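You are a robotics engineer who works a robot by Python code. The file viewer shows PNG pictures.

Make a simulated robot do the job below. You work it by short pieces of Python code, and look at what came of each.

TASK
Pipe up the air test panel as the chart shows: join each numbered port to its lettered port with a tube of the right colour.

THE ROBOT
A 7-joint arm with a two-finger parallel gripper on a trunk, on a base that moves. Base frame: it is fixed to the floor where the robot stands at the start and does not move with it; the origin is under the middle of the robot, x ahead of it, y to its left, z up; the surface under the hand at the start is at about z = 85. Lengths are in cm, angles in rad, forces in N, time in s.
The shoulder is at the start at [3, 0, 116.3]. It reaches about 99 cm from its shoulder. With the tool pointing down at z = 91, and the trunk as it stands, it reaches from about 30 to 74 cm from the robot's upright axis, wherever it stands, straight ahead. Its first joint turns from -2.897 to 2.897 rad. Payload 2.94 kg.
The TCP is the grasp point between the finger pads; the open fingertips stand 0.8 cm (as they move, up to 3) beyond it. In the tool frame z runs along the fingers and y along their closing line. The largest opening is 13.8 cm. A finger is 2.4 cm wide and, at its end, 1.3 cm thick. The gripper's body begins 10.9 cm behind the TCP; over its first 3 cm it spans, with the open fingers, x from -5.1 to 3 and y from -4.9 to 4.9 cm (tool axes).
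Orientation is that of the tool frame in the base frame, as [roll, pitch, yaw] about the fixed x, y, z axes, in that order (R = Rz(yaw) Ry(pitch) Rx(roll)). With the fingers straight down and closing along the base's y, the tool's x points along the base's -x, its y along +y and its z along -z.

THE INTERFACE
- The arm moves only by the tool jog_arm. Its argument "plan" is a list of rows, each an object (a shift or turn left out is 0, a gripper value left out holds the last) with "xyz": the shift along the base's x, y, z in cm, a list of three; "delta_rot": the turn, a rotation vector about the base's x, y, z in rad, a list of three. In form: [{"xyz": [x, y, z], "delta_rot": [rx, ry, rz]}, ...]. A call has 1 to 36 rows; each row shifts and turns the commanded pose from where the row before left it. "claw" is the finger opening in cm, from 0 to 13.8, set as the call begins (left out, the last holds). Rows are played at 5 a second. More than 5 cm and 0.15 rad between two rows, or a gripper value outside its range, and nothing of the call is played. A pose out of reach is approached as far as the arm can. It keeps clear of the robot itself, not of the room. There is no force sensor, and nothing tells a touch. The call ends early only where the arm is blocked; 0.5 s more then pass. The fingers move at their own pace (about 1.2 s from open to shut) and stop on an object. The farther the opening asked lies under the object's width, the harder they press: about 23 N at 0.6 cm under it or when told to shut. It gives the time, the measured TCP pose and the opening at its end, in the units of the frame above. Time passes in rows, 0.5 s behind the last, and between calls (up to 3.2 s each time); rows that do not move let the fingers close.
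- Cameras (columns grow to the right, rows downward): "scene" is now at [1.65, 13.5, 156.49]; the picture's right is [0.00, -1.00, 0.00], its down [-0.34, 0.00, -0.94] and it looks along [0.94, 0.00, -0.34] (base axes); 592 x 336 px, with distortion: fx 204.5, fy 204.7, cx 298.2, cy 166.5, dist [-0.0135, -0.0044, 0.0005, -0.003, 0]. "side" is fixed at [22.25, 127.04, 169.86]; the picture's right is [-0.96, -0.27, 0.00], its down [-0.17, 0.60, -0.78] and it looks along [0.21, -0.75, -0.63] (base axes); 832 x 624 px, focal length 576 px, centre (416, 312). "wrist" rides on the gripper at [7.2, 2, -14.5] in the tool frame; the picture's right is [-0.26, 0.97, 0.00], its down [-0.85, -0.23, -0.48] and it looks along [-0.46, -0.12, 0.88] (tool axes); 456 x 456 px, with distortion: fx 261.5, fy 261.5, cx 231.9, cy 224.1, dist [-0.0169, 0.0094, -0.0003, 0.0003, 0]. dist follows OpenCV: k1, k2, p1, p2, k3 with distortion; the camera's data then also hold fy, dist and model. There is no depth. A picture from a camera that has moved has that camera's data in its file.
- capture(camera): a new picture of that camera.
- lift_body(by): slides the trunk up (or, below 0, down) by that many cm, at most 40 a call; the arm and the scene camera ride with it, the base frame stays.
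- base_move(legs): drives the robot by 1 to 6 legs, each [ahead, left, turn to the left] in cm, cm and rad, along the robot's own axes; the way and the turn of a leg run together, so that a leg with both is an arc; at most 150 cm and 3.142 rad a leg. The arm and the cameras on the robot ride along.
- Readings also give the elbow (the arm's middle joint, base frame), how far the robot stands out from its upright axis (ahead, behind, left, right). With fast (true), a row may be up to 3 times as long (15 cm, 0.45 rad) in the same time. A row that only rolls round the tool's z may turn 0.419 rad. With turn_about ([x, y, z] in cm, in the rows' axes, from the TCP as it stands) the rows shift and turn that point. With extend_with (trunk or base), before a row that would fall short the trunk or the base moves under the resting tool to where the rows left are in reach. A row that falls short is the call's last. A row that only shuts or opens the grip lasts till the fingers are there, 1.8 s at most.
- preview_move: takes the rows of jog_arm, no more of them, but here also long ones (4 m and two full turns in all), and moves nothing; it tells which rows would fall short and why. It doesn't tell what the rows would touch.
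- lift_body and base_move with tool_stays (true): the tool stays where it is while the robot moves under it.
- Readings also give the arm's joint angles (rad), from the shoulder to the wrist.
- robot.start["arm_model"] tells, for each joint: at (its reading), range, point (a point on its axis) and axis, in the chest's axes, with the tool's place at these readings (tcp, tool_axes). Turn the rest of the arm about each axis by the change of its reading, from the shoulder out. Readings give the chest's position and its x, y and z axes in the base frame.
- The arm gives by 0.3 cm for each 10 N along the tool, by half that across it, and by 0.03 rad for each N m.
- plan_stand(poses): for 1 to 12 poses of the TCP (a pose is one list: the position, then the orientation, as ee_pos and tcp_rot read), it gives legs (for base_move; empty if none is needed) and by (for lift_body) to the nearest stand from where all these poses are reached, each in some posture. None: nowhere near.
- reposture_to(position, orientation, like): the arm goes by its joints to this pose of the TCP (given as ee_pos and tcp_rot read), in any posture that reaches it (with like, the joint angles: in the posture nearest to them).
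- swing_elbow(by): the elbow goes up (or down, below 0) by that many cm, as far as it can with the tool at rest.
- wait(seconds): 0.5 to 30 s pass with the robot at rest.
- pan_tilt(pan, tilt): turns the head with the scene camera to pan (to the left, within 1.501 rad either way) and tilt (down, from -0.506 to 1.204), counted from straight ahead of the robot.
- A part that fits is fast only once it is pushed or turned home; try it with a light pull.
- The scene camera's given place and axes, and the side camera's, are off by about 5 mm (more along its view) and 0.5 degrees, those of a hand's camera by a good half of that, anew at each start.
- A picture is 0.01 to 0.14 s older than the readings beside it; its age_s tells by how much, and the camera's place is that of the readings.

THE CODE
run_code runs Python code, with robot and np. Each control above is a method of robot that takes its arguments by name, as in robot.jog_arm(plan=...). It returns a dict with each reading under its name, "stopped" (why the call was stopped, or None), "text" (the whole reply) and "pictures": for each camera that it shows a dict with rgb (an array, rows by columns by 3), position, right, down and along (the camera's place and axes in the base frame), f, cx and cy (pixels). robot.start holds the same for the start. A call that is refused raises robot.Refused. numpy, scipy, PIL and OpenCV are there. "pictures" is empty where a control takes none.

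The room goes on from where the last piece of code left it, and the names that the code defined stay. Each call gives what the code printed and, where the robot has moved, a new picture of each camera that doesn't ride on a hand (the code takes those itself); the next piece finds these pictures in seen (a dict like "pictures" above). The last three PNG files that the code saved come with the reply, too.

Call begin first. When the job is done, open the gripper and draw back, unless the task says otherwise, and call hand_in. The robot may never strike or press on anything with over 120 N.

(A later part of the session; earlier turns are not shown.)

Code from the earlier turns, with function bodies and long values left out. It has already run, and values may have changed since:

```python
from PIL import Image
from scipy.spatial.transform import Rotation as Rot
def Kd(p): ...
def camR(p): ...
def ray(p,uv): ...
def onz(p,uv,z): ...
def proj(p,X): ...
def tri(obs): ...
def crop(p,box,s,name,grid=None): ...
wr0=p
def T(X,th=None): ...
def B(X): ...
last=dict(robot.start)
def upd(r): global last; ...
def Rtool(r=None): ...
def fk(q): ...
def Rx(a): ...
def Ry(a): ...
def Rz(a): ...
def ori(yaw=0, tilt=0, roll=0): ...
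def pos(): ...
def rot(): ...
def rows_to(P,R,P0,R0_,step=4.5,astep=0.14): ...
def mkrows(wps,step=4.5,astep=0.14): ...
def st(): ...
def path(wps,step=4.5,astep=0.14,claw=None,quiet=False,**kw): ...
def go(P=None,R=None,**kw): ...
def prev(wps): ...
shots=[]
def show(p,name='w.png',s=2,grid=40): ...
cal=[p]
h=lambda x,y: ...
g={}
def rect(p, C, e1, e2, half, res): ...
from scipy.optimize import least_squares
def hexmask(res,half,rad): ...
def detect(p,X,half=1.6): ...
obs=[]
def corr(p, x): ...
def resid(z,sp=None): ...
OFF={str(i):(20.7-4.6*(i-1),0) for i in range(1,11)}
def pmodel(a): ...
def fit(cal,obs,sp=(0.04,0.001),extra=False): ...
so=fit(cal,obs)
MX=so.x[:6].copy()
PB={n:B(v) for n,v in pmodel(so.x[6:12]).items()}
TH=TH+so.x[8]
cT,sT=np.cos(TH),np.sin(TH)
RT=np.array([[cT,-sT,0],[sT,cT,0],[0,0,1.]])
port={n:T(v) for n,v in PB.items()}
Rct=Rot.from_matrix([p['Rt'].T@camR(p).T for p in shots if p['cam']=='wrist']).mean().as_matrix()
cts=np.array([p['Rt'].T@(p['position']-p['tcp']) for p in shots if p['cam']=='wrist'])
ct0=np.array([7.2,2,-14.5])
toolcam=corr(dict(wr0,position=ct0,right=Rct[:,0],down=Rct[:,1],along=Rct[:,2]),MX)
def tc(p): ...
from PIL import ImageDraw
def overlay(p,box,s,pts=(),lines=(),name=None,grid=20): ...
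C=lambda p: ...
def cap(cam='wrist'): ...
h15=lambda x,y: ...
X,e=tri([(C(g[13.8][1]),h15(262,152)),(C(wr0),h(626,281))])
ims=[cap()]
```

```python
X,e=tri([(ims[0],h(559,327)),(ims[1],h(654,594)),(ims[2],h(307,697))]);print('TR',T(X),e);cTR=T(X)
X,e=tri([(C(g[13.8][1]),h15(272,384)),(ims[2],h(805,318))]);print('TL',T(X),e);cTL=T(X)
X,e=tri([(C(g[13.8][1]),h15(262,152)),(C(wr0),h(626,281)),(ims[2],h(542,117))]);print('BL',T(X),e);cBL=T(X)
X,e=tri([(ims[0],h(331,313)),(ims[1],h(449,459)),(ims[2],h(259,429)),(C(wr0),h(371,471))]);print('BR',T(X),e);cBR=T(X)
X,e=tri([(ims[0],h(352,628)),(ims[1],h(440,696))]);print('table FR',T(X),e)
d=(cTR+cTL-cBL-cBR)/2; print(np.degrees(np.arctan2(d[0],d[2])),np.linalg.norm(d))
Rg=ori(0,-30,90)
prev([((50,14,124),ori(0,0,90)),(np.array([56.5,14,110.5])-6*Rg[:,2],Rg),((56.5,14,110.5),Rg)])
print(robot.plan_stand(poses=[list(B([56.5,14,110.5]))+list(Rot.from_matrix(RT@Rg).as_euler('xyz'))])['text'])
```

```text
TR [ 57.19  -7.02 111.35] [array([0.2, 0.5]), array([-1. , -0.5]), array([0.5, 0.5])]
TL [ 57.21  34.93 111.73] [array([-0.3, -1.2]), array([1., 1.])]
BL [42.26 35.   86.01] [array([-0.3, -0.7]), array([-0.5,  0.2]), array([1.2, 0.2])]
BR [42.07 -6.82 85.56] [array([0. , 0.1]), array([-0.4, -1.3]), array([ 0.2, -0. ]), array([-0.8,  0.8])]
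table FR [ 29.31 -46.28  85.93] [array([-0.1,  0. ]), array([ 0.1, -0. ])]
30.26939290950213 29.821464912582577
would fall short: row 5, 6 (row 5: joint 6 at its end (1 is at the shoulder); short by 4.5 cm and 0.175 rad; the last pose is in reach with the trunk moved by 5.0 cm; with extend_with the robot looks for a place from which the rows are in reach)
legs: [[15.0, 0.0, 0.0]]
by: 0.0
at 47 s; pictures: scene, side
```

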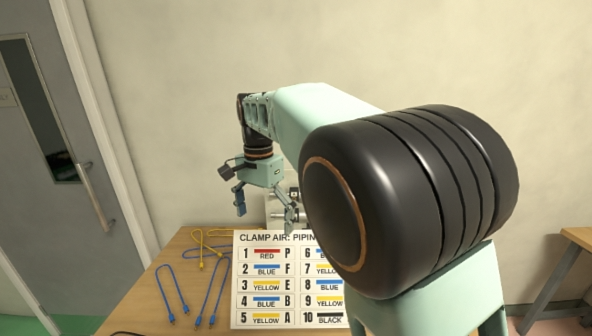

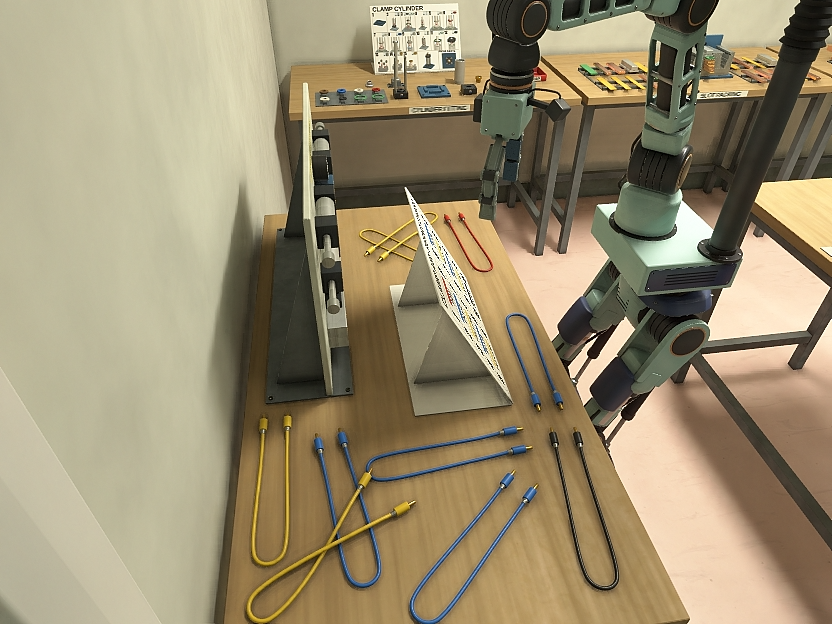

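```python
upd(robot.pan_tilt(pan=1.5,tilt=0.7)); a=cap('scene')
upd(robot.pan_tilt(pan=-1.5,tilt=0.7)); b=cap('scene')
upd(robot.pan_tilt(pan=0,tilt=0.75))
Image.fromarray(np.vstack([a['rgb'],b['rgb']])).resize((1184,1344),Image.BICUBIC).save('a.png')
```

```text
at 54 s; pictures: scene, side, a.png
```

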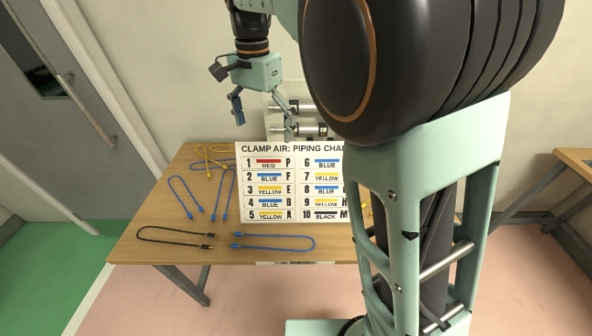

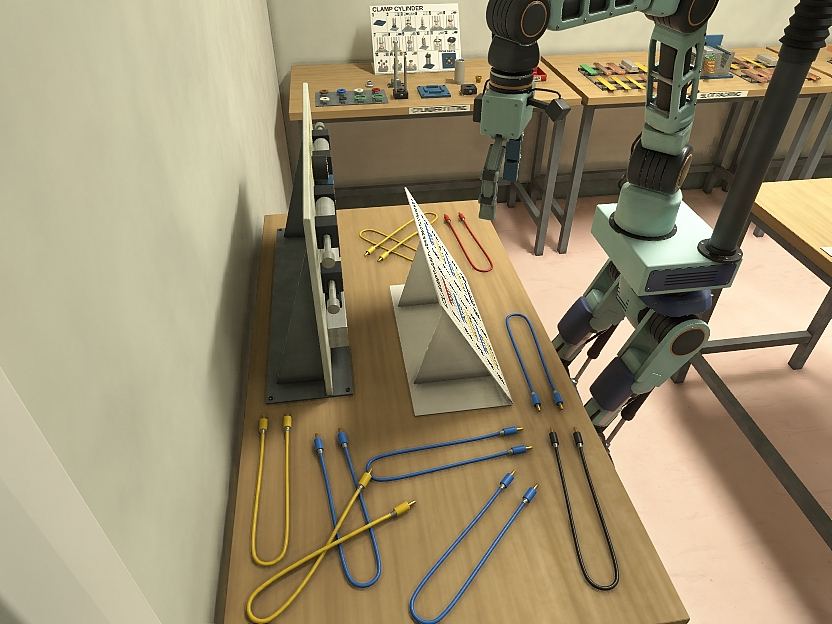

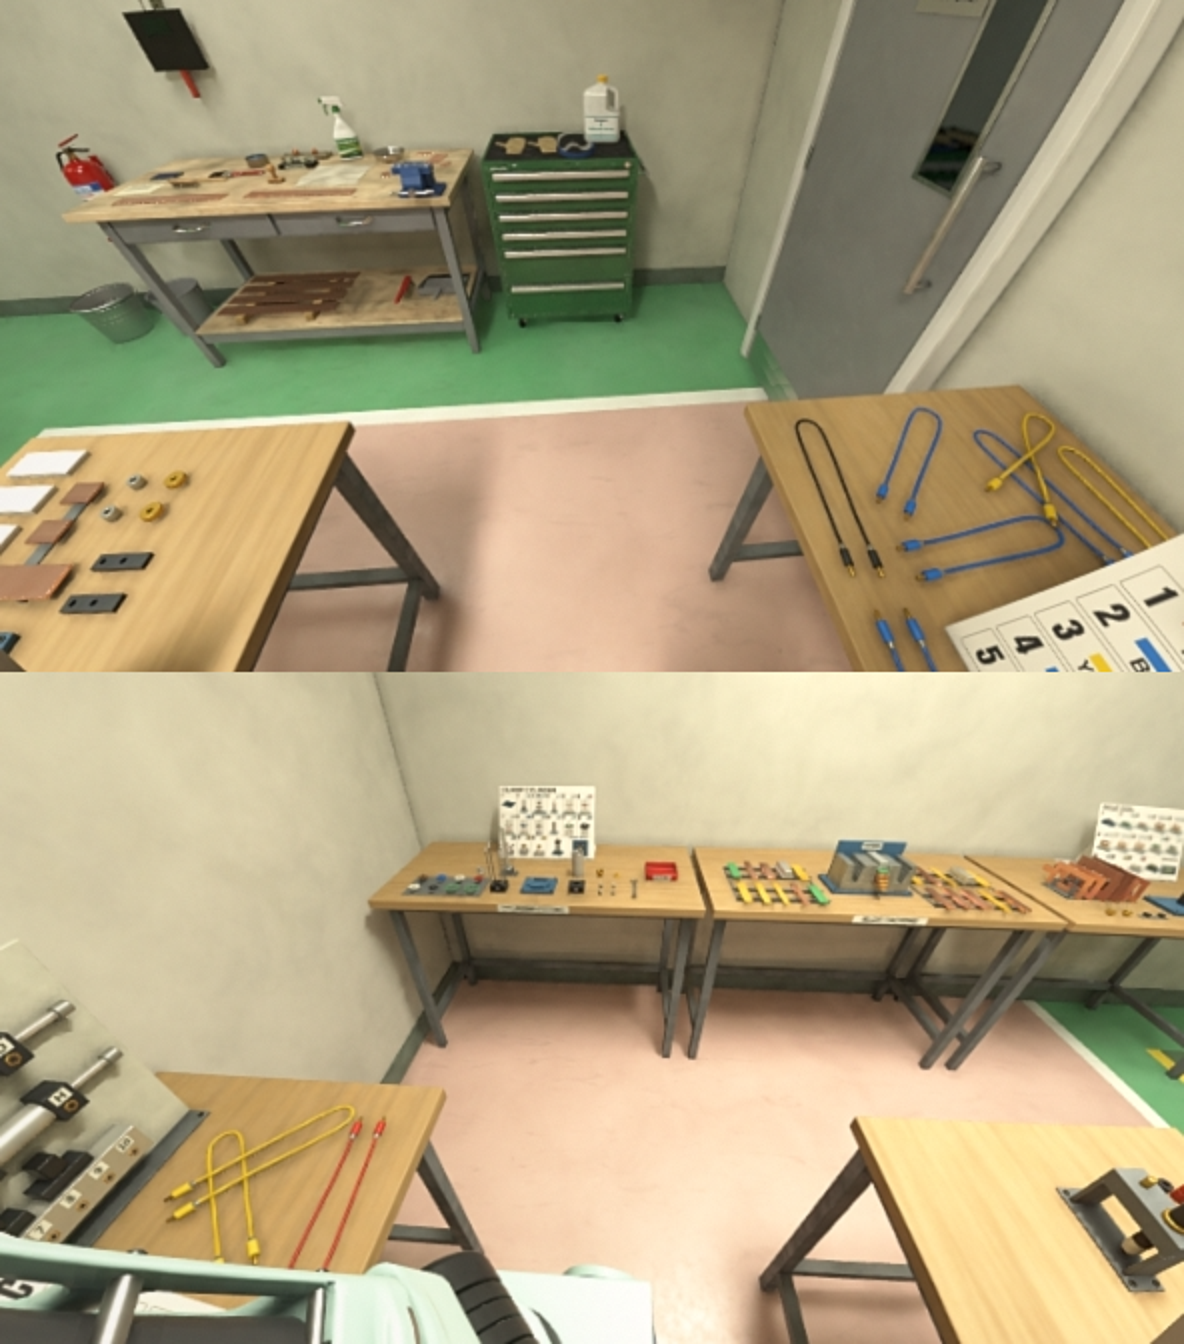

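```python
def topview(p,u0,u1,v0,v1,z=85.0,res=0.2,grid=10,name=None):
    im=rect(p,((u0+u1)/2,(v0+v1)/2,z),(0,-1,0),(-1,0,0),((v1-v0)/2,(u1-u0)/2),res)
    im=Image.fromarray(im);d=ImageDraw.Draw(im)
    for u in np.arange(np.ceil(u0/grid)*grid,u1+.01,grid):
        for v in np.arange(np.ceil(v0/grid)*grid,v1+.01,grid):
            x,y=(v1-v)/res,(u1-u)/res; d.line([(x-2,y),(x+2,y)],fill=(255,0,255));d.line([(x,y-2),(x,y+2)],fill=(255,0,255))
        d.text((2,(u1-u)/res-5),'%g'%u,fill=(255,0,255))
    for v in np.arange(np.ceil(v0/grid)*grid,v1+.01,grid): d.text(((v1-v)/res+2,2),'%g'%v,fill=(255,0,255))
    if name: im.save(name)
    return im
i1=topview(a,-130,100,0,100,res=0.25);i2=topview(b,-130,100,-100,0,res=0.25)
Image.fromarray(np.hstack([np.array(i1),np.array(i2)])).save('a.png')
upd(robot.lift_body(by=7));st()
prev([((50,14,128),ori(0,0,90)),(np.array([56.5,14,110.5])-6*Rg[:,2],Rg),((56.5,14,110.5),Rg)])
```

```text
t 55.3 pos [ 45.3   22.33 130.97] z [-0.  0. -1.] x [-0.87  0.5   0.  ] grip 13.75 q [-0.81  0.28 -0.43  1.38  0.12  1.5   0.91] elbow [ 12.97   8.47 157.14]
would fall short: row 5, 6 (row 5: joint 6 at its end (1 is at the shoulder); short by 2.8 cm and 0.087 rad; another posture of the arm reaches the last pose; with extend_with the robot looks for a place from which the rows are in reach)
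at 55 s; pictures: scene, side, a.png
```

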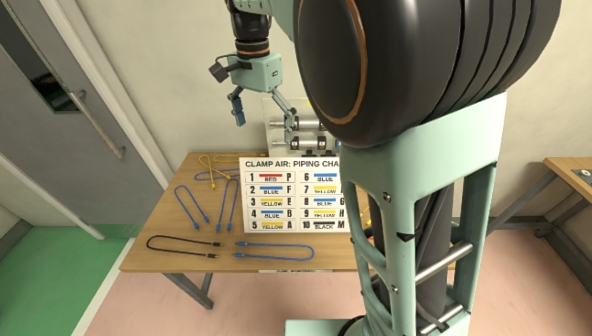

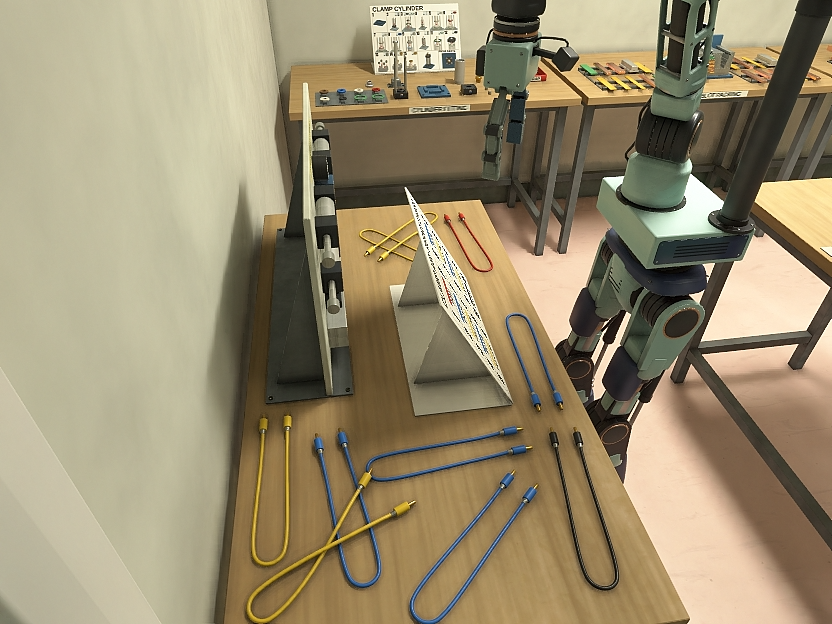

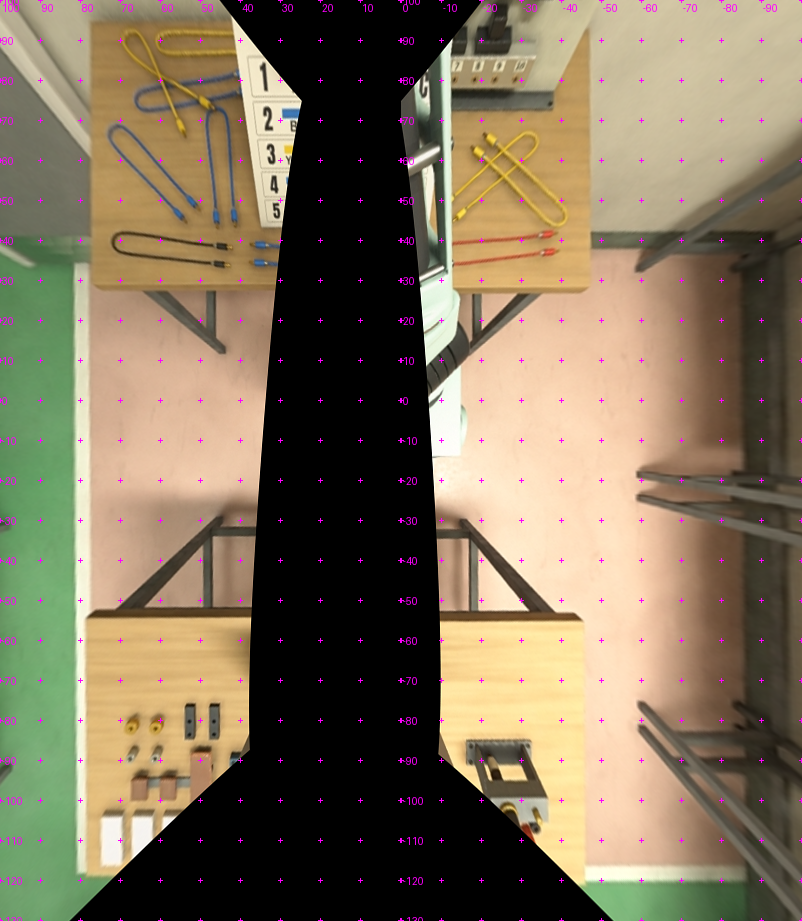

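```python
def base(): 
    x,y,hd=last['robot x, y, heading']; return np.array([*T([x,y,0])[:2],hd-TH])
def base_to(u,v,hd=0):
    b=base(); d=Rz(-b[2])@np.array([u-b[0],v-b[1],0])
    r=upd(robot.base_move(legs=[[float(d[0]),float(d[1]),float(hd-b[2])]])); print('base',base(),r['stopped'])
base_to(8,8);st()
prev([((55,14,128),ori(0,0,90)),(np.array([56.5,14,110.5])-7*Rg[:,2],Rg),((56.5,14,110.5),Rg),((56.5,14,114.5),Rg),((40,14,114.5),Rg)])
```

```text
base [7.94 7.87 0.  ] None
t 56.9 pos [ 53.21  30.49 131.02] z [-0.  0. -1.] x [-0.87  0.49  0.  ] grip 13.75 q [-0.81  0.28 -0.43  1.38  0.12  1.5   0.92] elbow [ 20.91  16.96 157.07]
every row is in reach
at 57 s; pictures: scene, side
```

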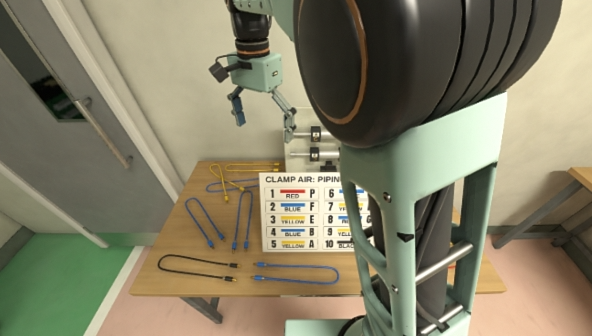

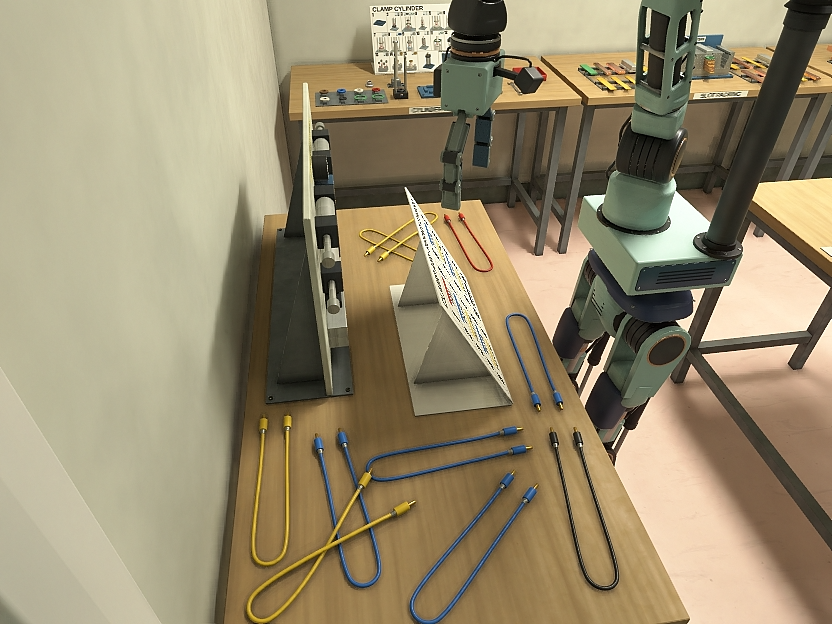

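```python
Gc=np.array([57.35,14,111.5])+0.5*Rg[:,2]
path([((54,14,128),ori(0,0,90)),(Gc-6*Rg[:,2],Rg)],claw=4,step=3)
upd(robot.wait(seconds=0.5));st()
go(Gc-6*Rg[:,2],Rg)
p=cap()
overlay(p,(0,0,456,456),2,lines=[proj(p,B([cTR,cTL]))],name='w.png')
```

```text
err 0.25 0.002 t 60.0 pos [ 59.97  14.18 116.14] z [-0.5   0.   -0.87] x [0. 1. 0.] grip 4.02 q [-0.35  0.87 -0.53  1.03  0.35  1.87  1.47] elbow [ 38.91  16.76 144.65]
t 60.5 pos [ 60.08  14.23 116.1 ] z [-0.5  -0.   -0.87] x [ 0.  1. -0.] grip 4.02 q [-0.35  0.86 -0.53  1.03  0.35  1.86  1.47] elbow [ 38.89  16.63 144.49]
err 0.15 0.005 t 61.0 pos [ 60.07  13.93 116.39] z [-0.5  -0.   -0.87] x [ 0.  1. -0.] grip 4.02 q [-0.35  0.86 -0.53  1.03  0.35  1.86  1.46] elbow [ 38.76  16.63 144.54]
at 61 s; pictures: scene, side, t.png, w.png
```

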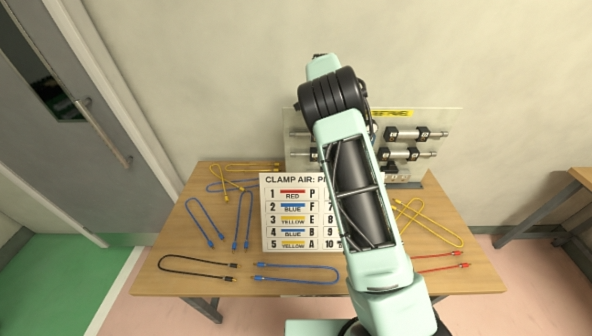

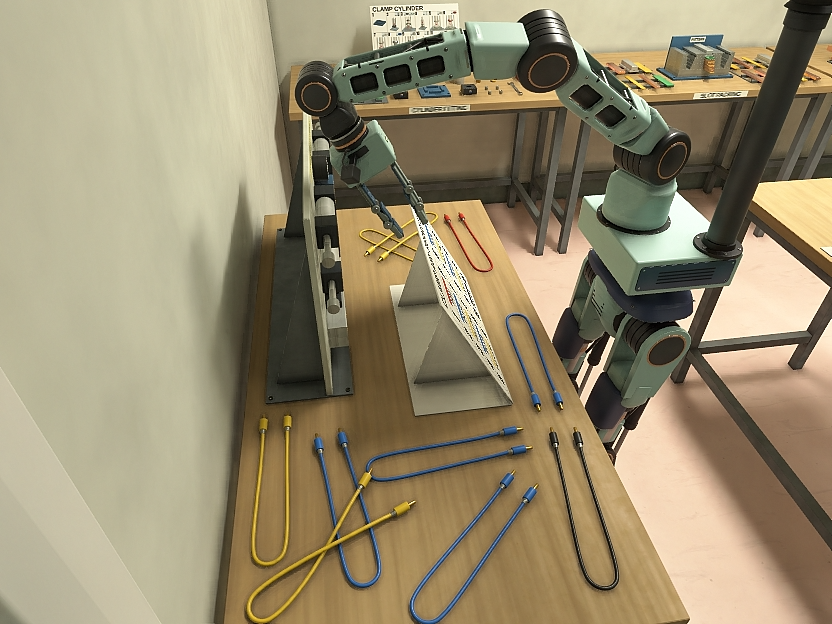

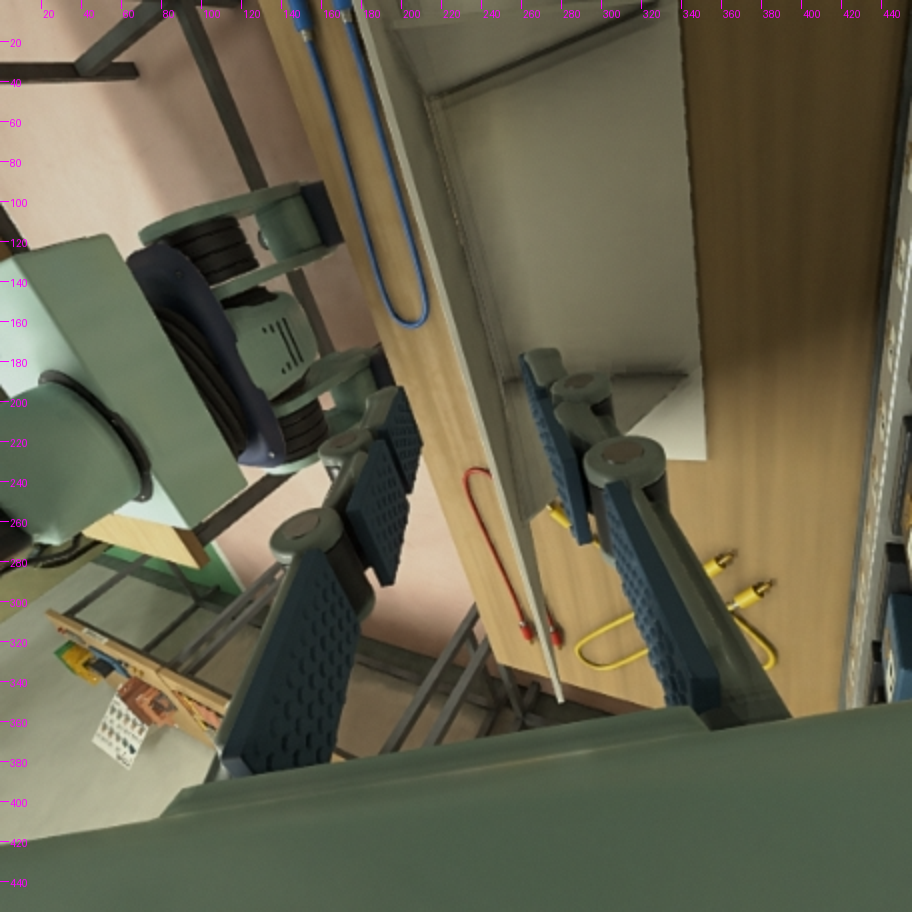

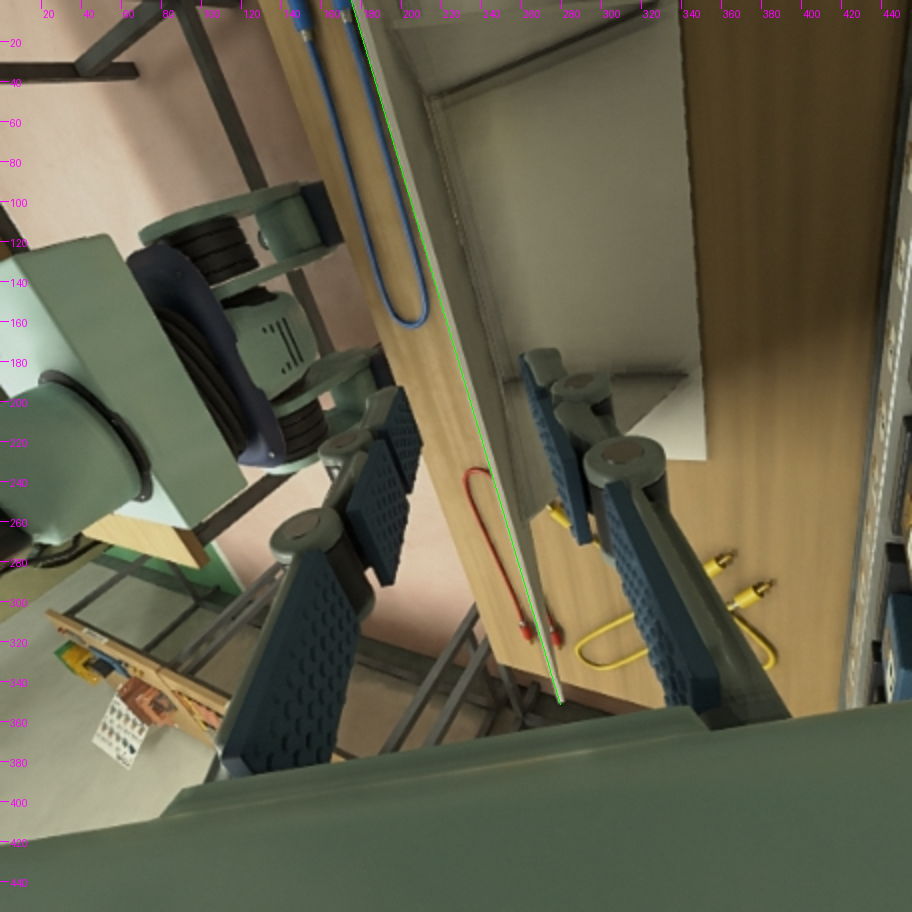

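```python
def overlay(p,box,s,pts=(),lines=(),name=None,grid=20):
    im=Image.fromarray(p['rgb']).crop(box);im=im.resize((int(im.width*s),int(im.height*s)),Image.BICUBIC);d=ImageDraw.Draw(im)
    f=lambda uv:((uv[0]+.5-box[0])*s,(uv[1]+.5-box[1])*s)
    if grid:
        for u in range((box[0]//grid+1)*grid,box[2],grid):
            x=f((u,0))[0]; d.line([(x,0),(x,8)],fill=(255,0,255)); d.text((x+2,8),str(u),fill=(255,0,255))
        for v in range((box[1]//grid+1)*grid,box[3],grid):
            y=f((0,v))[1]; d.line([(0,y),(8,y)],fill=(255,0,255)); d.text((10,y-4),str(v),fill=(255,0,255))
    for uv in pts:
        x,y=f(uv);d.ellipse([x-2,y-2,x+2,y+2],outline=(255,0,0))
    for L in lines: d.line([f(a) for a in L],fill=(0,255,0))
    if name: im.save(name)
    return im
def grip(c,n=2):
    r=upd(robot.jog_arm(plan=[{}]*n,claw=c)); return r
def rel(d=(0,0,0),rv=(0,0,0),n=1,claw=None,pad=0):
    rows=[{'xyz':(B(d)/n).tolist(),'delta_rot':(RT@np.array(rv,float)/n).tolist()}]*n+[{}]*pad
    a=dict(plan=rows)
    if claw is not None:a['claw']=claw
    r=upd(robot.jog_arm(**a))
    if r['stopped']: print('STOPPED',r['stopped'])
    return r
Gc=np.array([57.4,14,111.45])+0.5*Rg[:,2]
go(Gc,Rg,step=1.5); grip(1.0); go(Gc,Rg); grip(0,4); st()
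s1=cap('side');w1=cap()
rel(-0.6*Rg[:,2],n=3,pad=2);st()
s2=cap('side');w2=cap()
df=np.clip(np.abs(s1['rgb'].astype(int)-s2['rgb'])*3,0,255).astype(np.uint8)
crop(df,(300,100,600,440),3,'a.png')
Image.fromarray(np.hstack([w1['rgb'],w2['rgb']])).resize((1368,684)).save('b.png')
```

```text
err 0.22 0.008 t 62.3 pos [ 57.3   13.83 111.  ] z [-0.5  -0.01 -0.86] x [-0.01  1.   -0.  ] grip 4.02 q [-0.41  0.83 -0.55  1.26  0.35  1.69  1.42] elbow [ 37.75  17.62 145.48]
err 0.22 0.009 t 64.0 pos [ 56.97  14.11 111.08] z [-0.5   0.01 -0.86] x [0.   1.   0.01] grip 1.01 q [-0.41  0.83 -0.55  1.27  0.36  1.68  1.42] elbow [ 37.73  17.86 145.47]
t 65.1 pos [ 56.96  14.11 111.09] z [-0.5   0.01 -0.86] x [0.   1.   0.01] grip 0.28 q [-0.41  0.83 -0.55  1.27  0.36  1.68  1.42] elbow [ 37.68  17.84 145.5 ]
t 66.2 pos [ 57.18  14.14 111.59] z [-0.5   0.01 -0.87] x [0.   1.   0.01] grip 0.28 q [-0.41  0.82 -0.55  1.27  0.36  1.69  1.42] elbow [ 37.6   17.92 146.15]
at 66 s; pictures: scene, side, a.png, b.png
```

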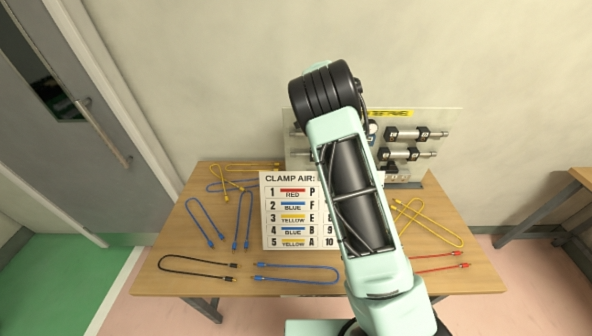

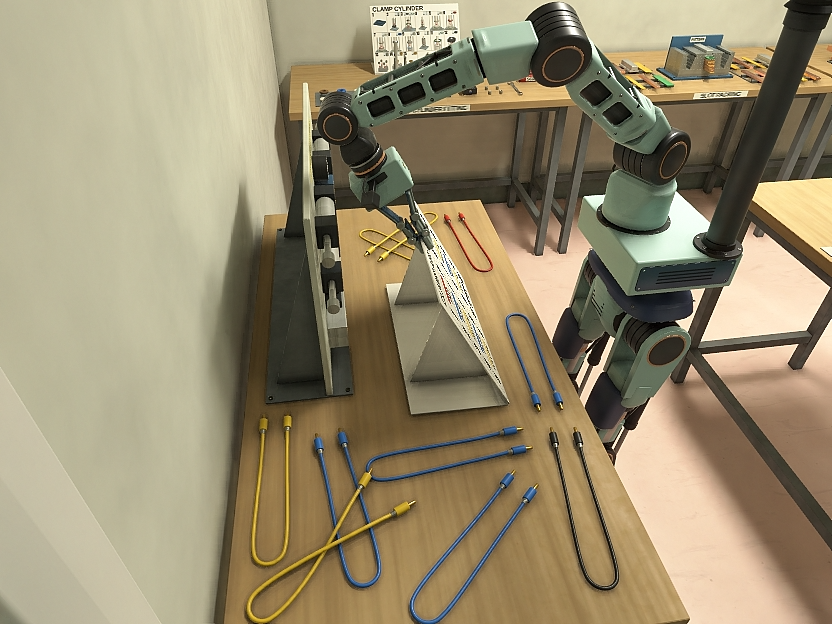

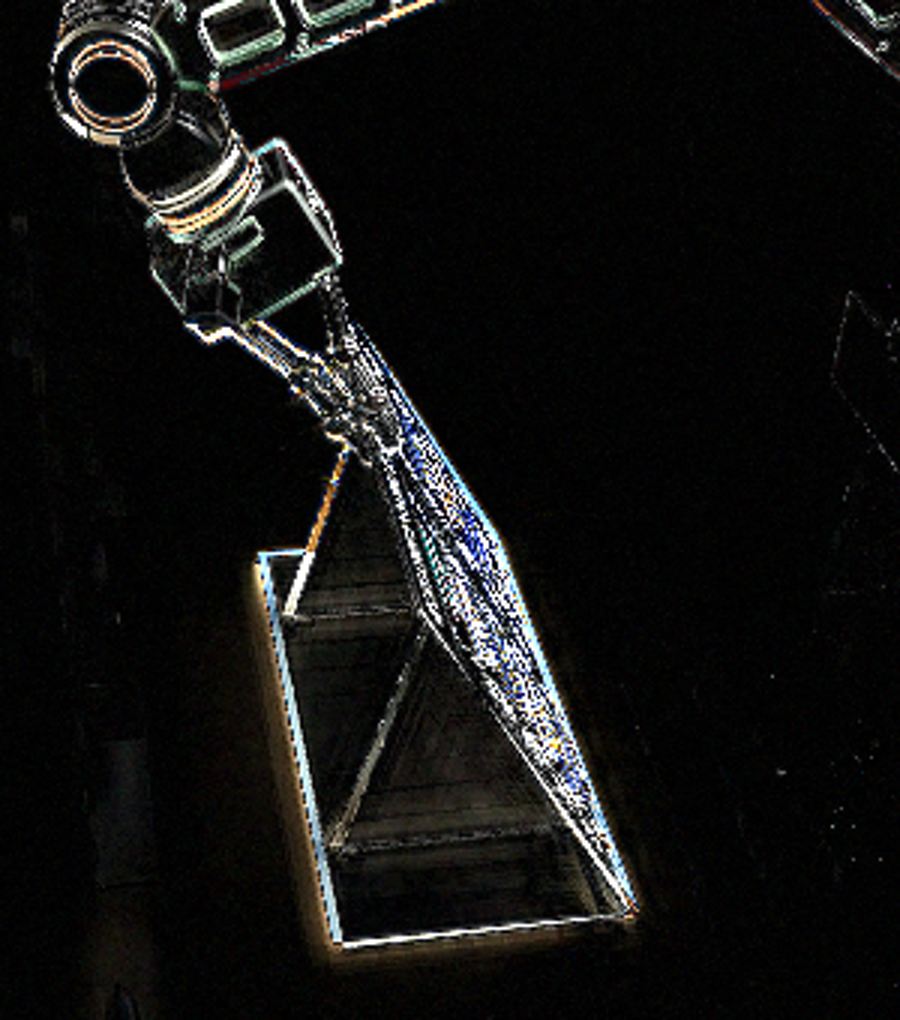

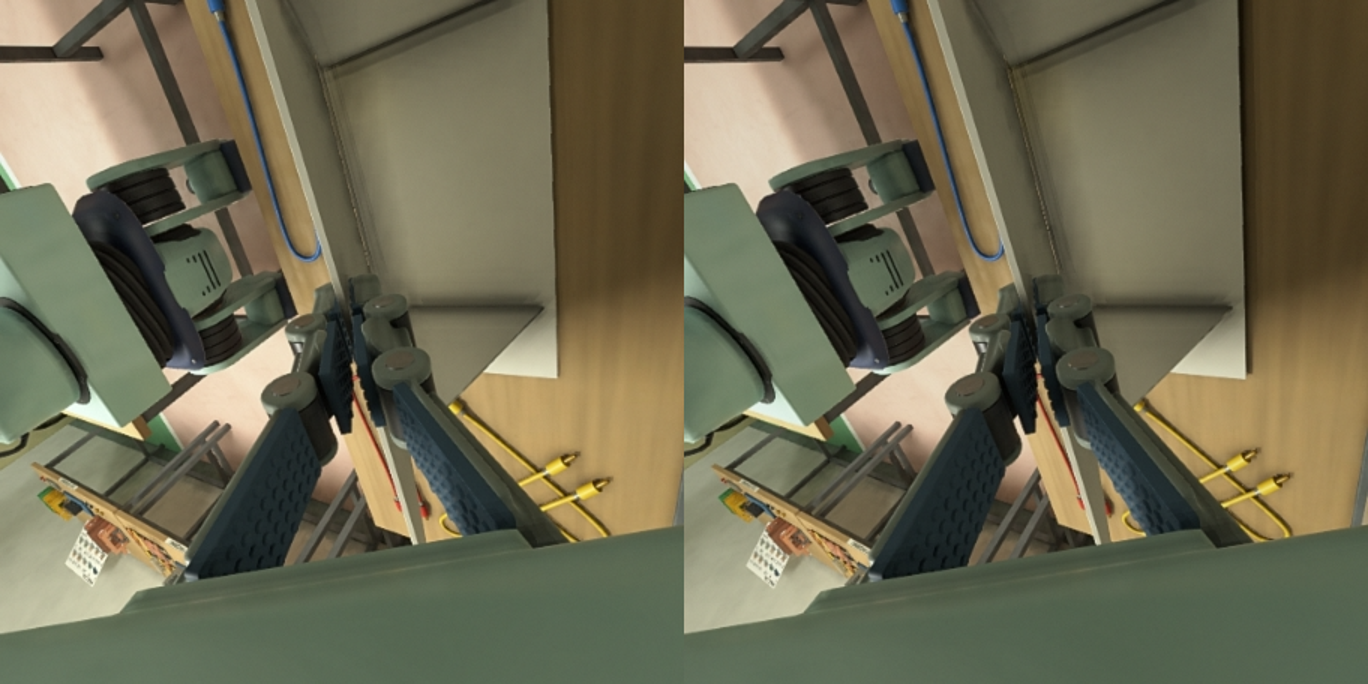

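```python
chart_grasp=dict(P=np.array([56.96,14.11,111.09]),R=Rg.copy(),w=w1)
rel((0,0,4.5),n=9,pad=3);st()
w3=cap();upd(robot.wait(seconds=3));w4=cap();s3=cap('side')
Image.fromarray(np.hstack([w1['rgb'],w3['rgb'],w4['rgb']])).save('b.png')
df=np.clip(np.abs(w3['rgb'].astype(int)-w4['rgb'])*3,0,255).astype(np.uint8);Image.fromarray(df).save('a.png')
```

```text
t 68.9 pos [ 57.39  13.92 115.98] z [-0.5   0.01 -0.87] x [0.   1.   0.01] grip 0.28 q [-0.41  0.78 -0.56  1.2   0.34  1.79  1.44] elbow [ 36.87  17.   146.79]
at 72 s; pictures: scene, side, b.png, a.png
```

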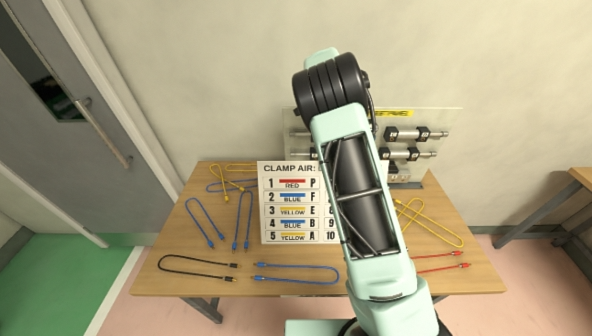

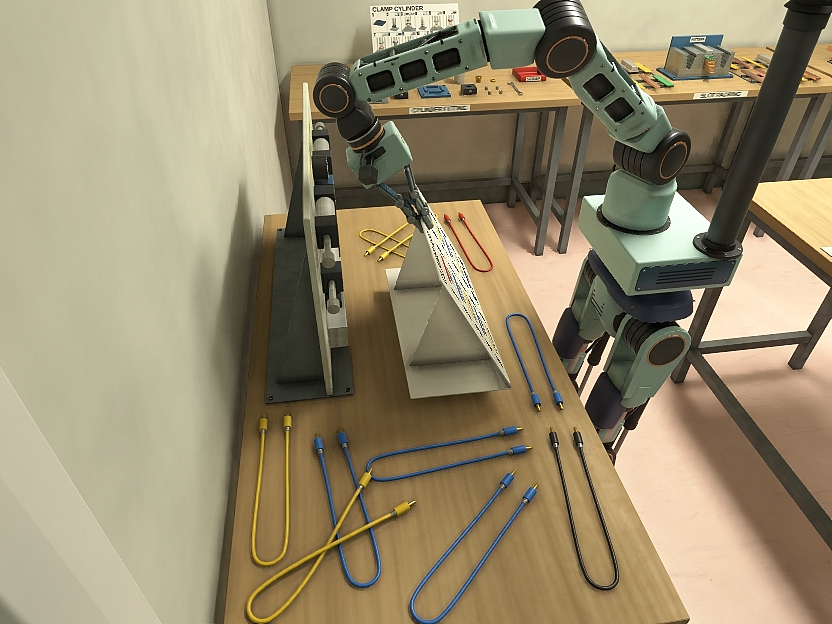

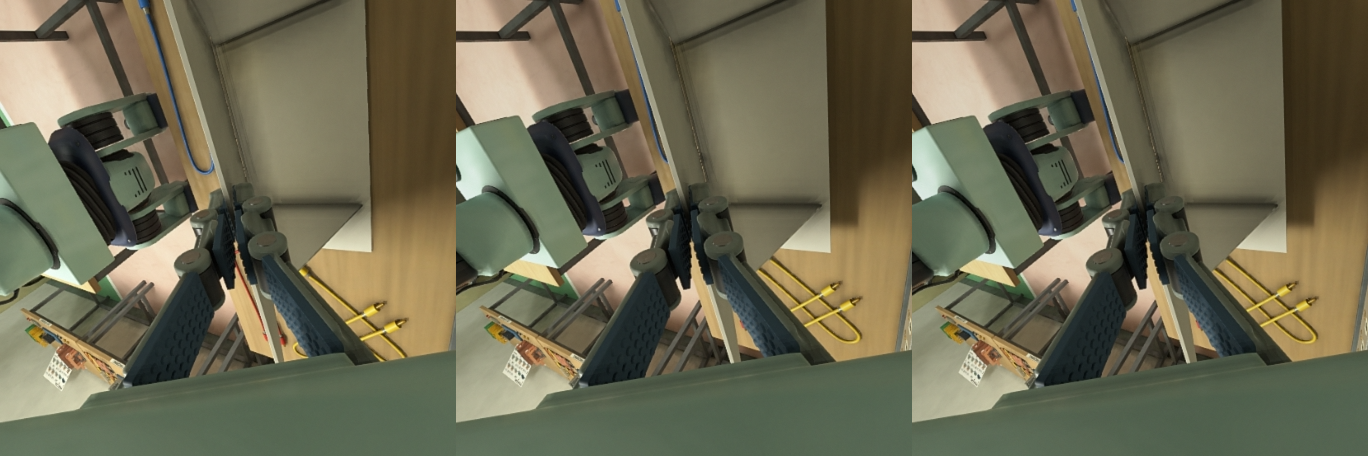

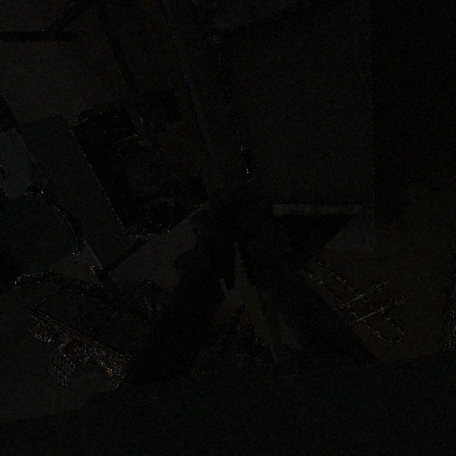

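```python
prev([((50,8,117.5),Rg)])
go((50,8,117.5),Rg,step=1.2)
base_to(0,-5,0)
r=upd(robot.base_move(legs=[[0,0,np.pi/2]]));print(r['stopped'],base())
upd(robot.pan_tilt(pan=1.5,tilt=0.8)); a=cap('scene');w5=cap();st()
show(a,'a.png',2)
topview(a,-130,-30,-70,90,name='b.png')
Image.fromarray(np.hstack([w4['rgb'],w5['rgb']])).save('c.png')
```

```text
every row is in reach
err 0.35 0.002 t 73.8 pos [ 49.82   8.29 117.57] z [-0.5  -0.   -0.87] x [ 0.  1. -0.] grip 0.28 q [-0.43  0.55 -0.61  1.55  0.21  1.66  1.35] elbow [ 31.03  15.17 152.46]
base [-0.64 -4.98 -0.  ] None
None [-0.31 -4.87  1.56]
t 82.0 pos [ -0.01  37.13 117.67] z [-0.   -0.5  -0.87] x [-1.    0.01 -0.  ] grip 0.28 q [-0.44  0.55 -0.62  1.55  0.21  1.66  1.35] elbow [ -7.38  18.53 152.64]
at 82 s; pictures: scene, side, a.png, b.png, c.png
```

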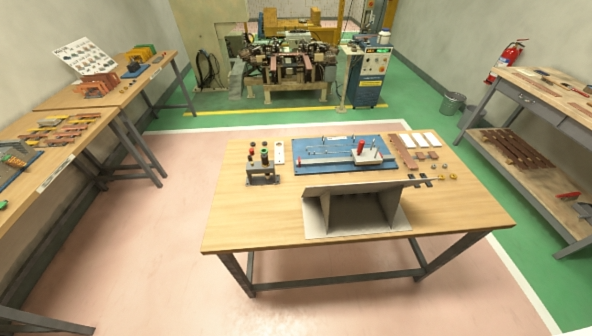

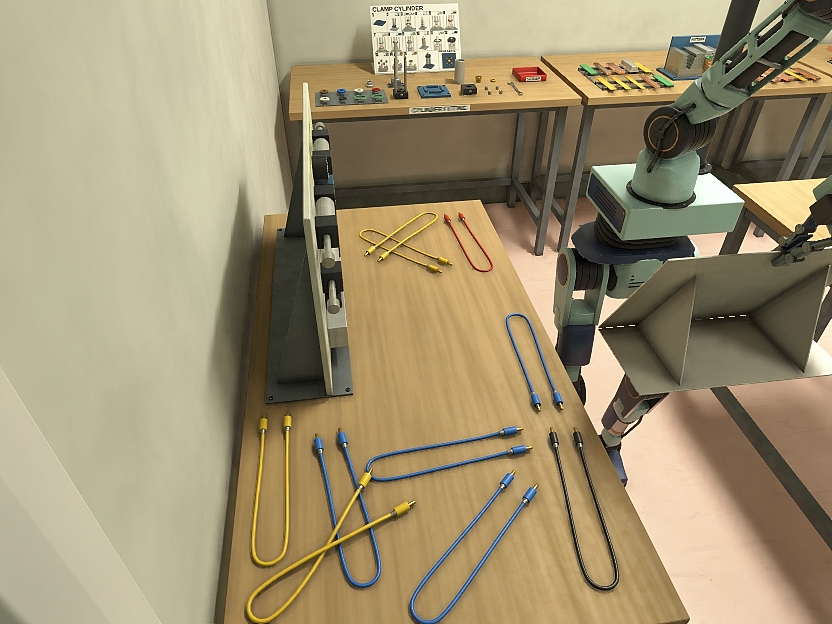

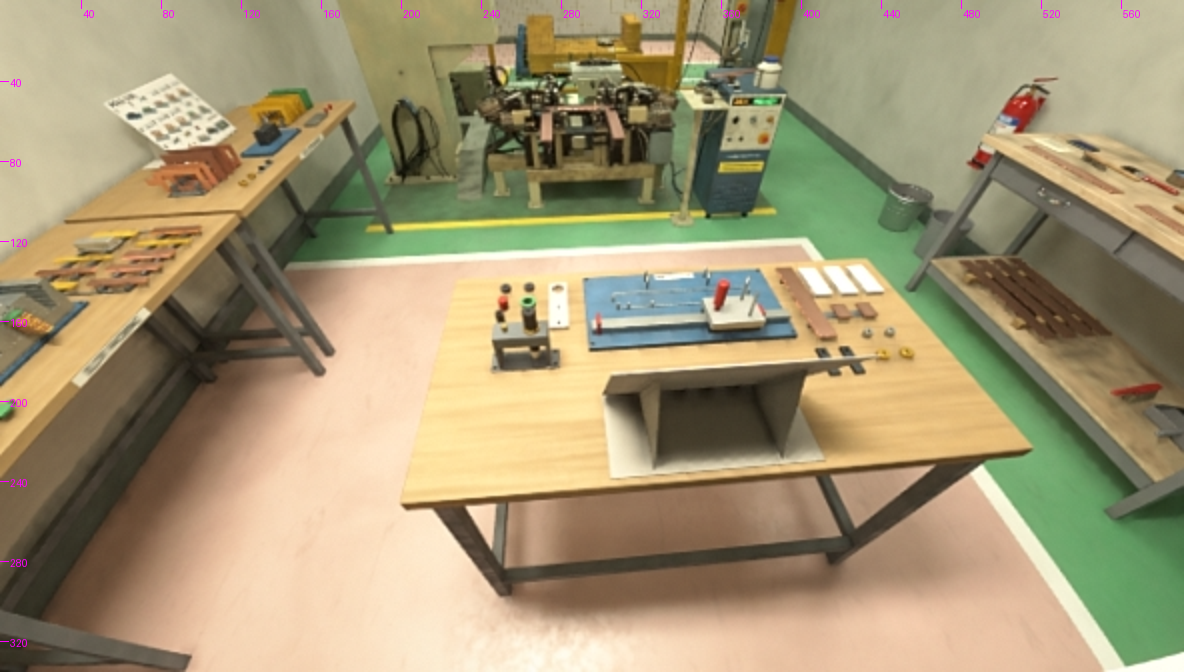

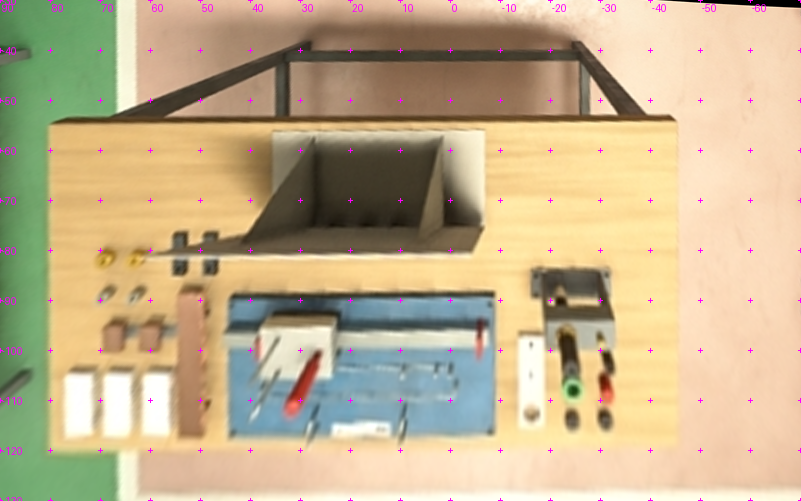

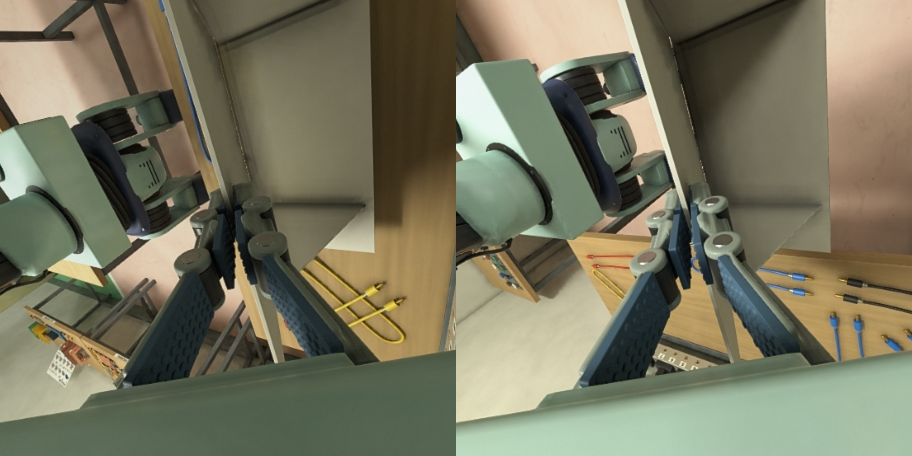

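```python
base_to(0,-31.5,np.pi/2)
r=upd(robot.base_move(legs=[[0,0,float(np.pi-base()[2])]]));print(r['stopped'],base())
upd(robot.pan_tilt(pan=0,tilt=0.8)); a2=cap('scene');w5=cap();st()
show(a2,'a.png',2);show(w5,'w.png')
topview(a2,-130,-30,-70,90,name='b.png')
```

```text
base [  0.81 -30.57   1.58] None
None [  0.04 -30.64  -3.11]
t 90.2 pos [-41.62 -31.93 117.7 ] z [ 0.5   0.01 -0.87] x [ 0.03 -1.   -0.  ] grip 0.28 q [-0.44  0.55 -0.62  1.55  0.21  1.66  1.35] elbow [-22.45 -38.42 152.69]
at 90 s; pictures: scene, side, a.png, w.png, b.png
```

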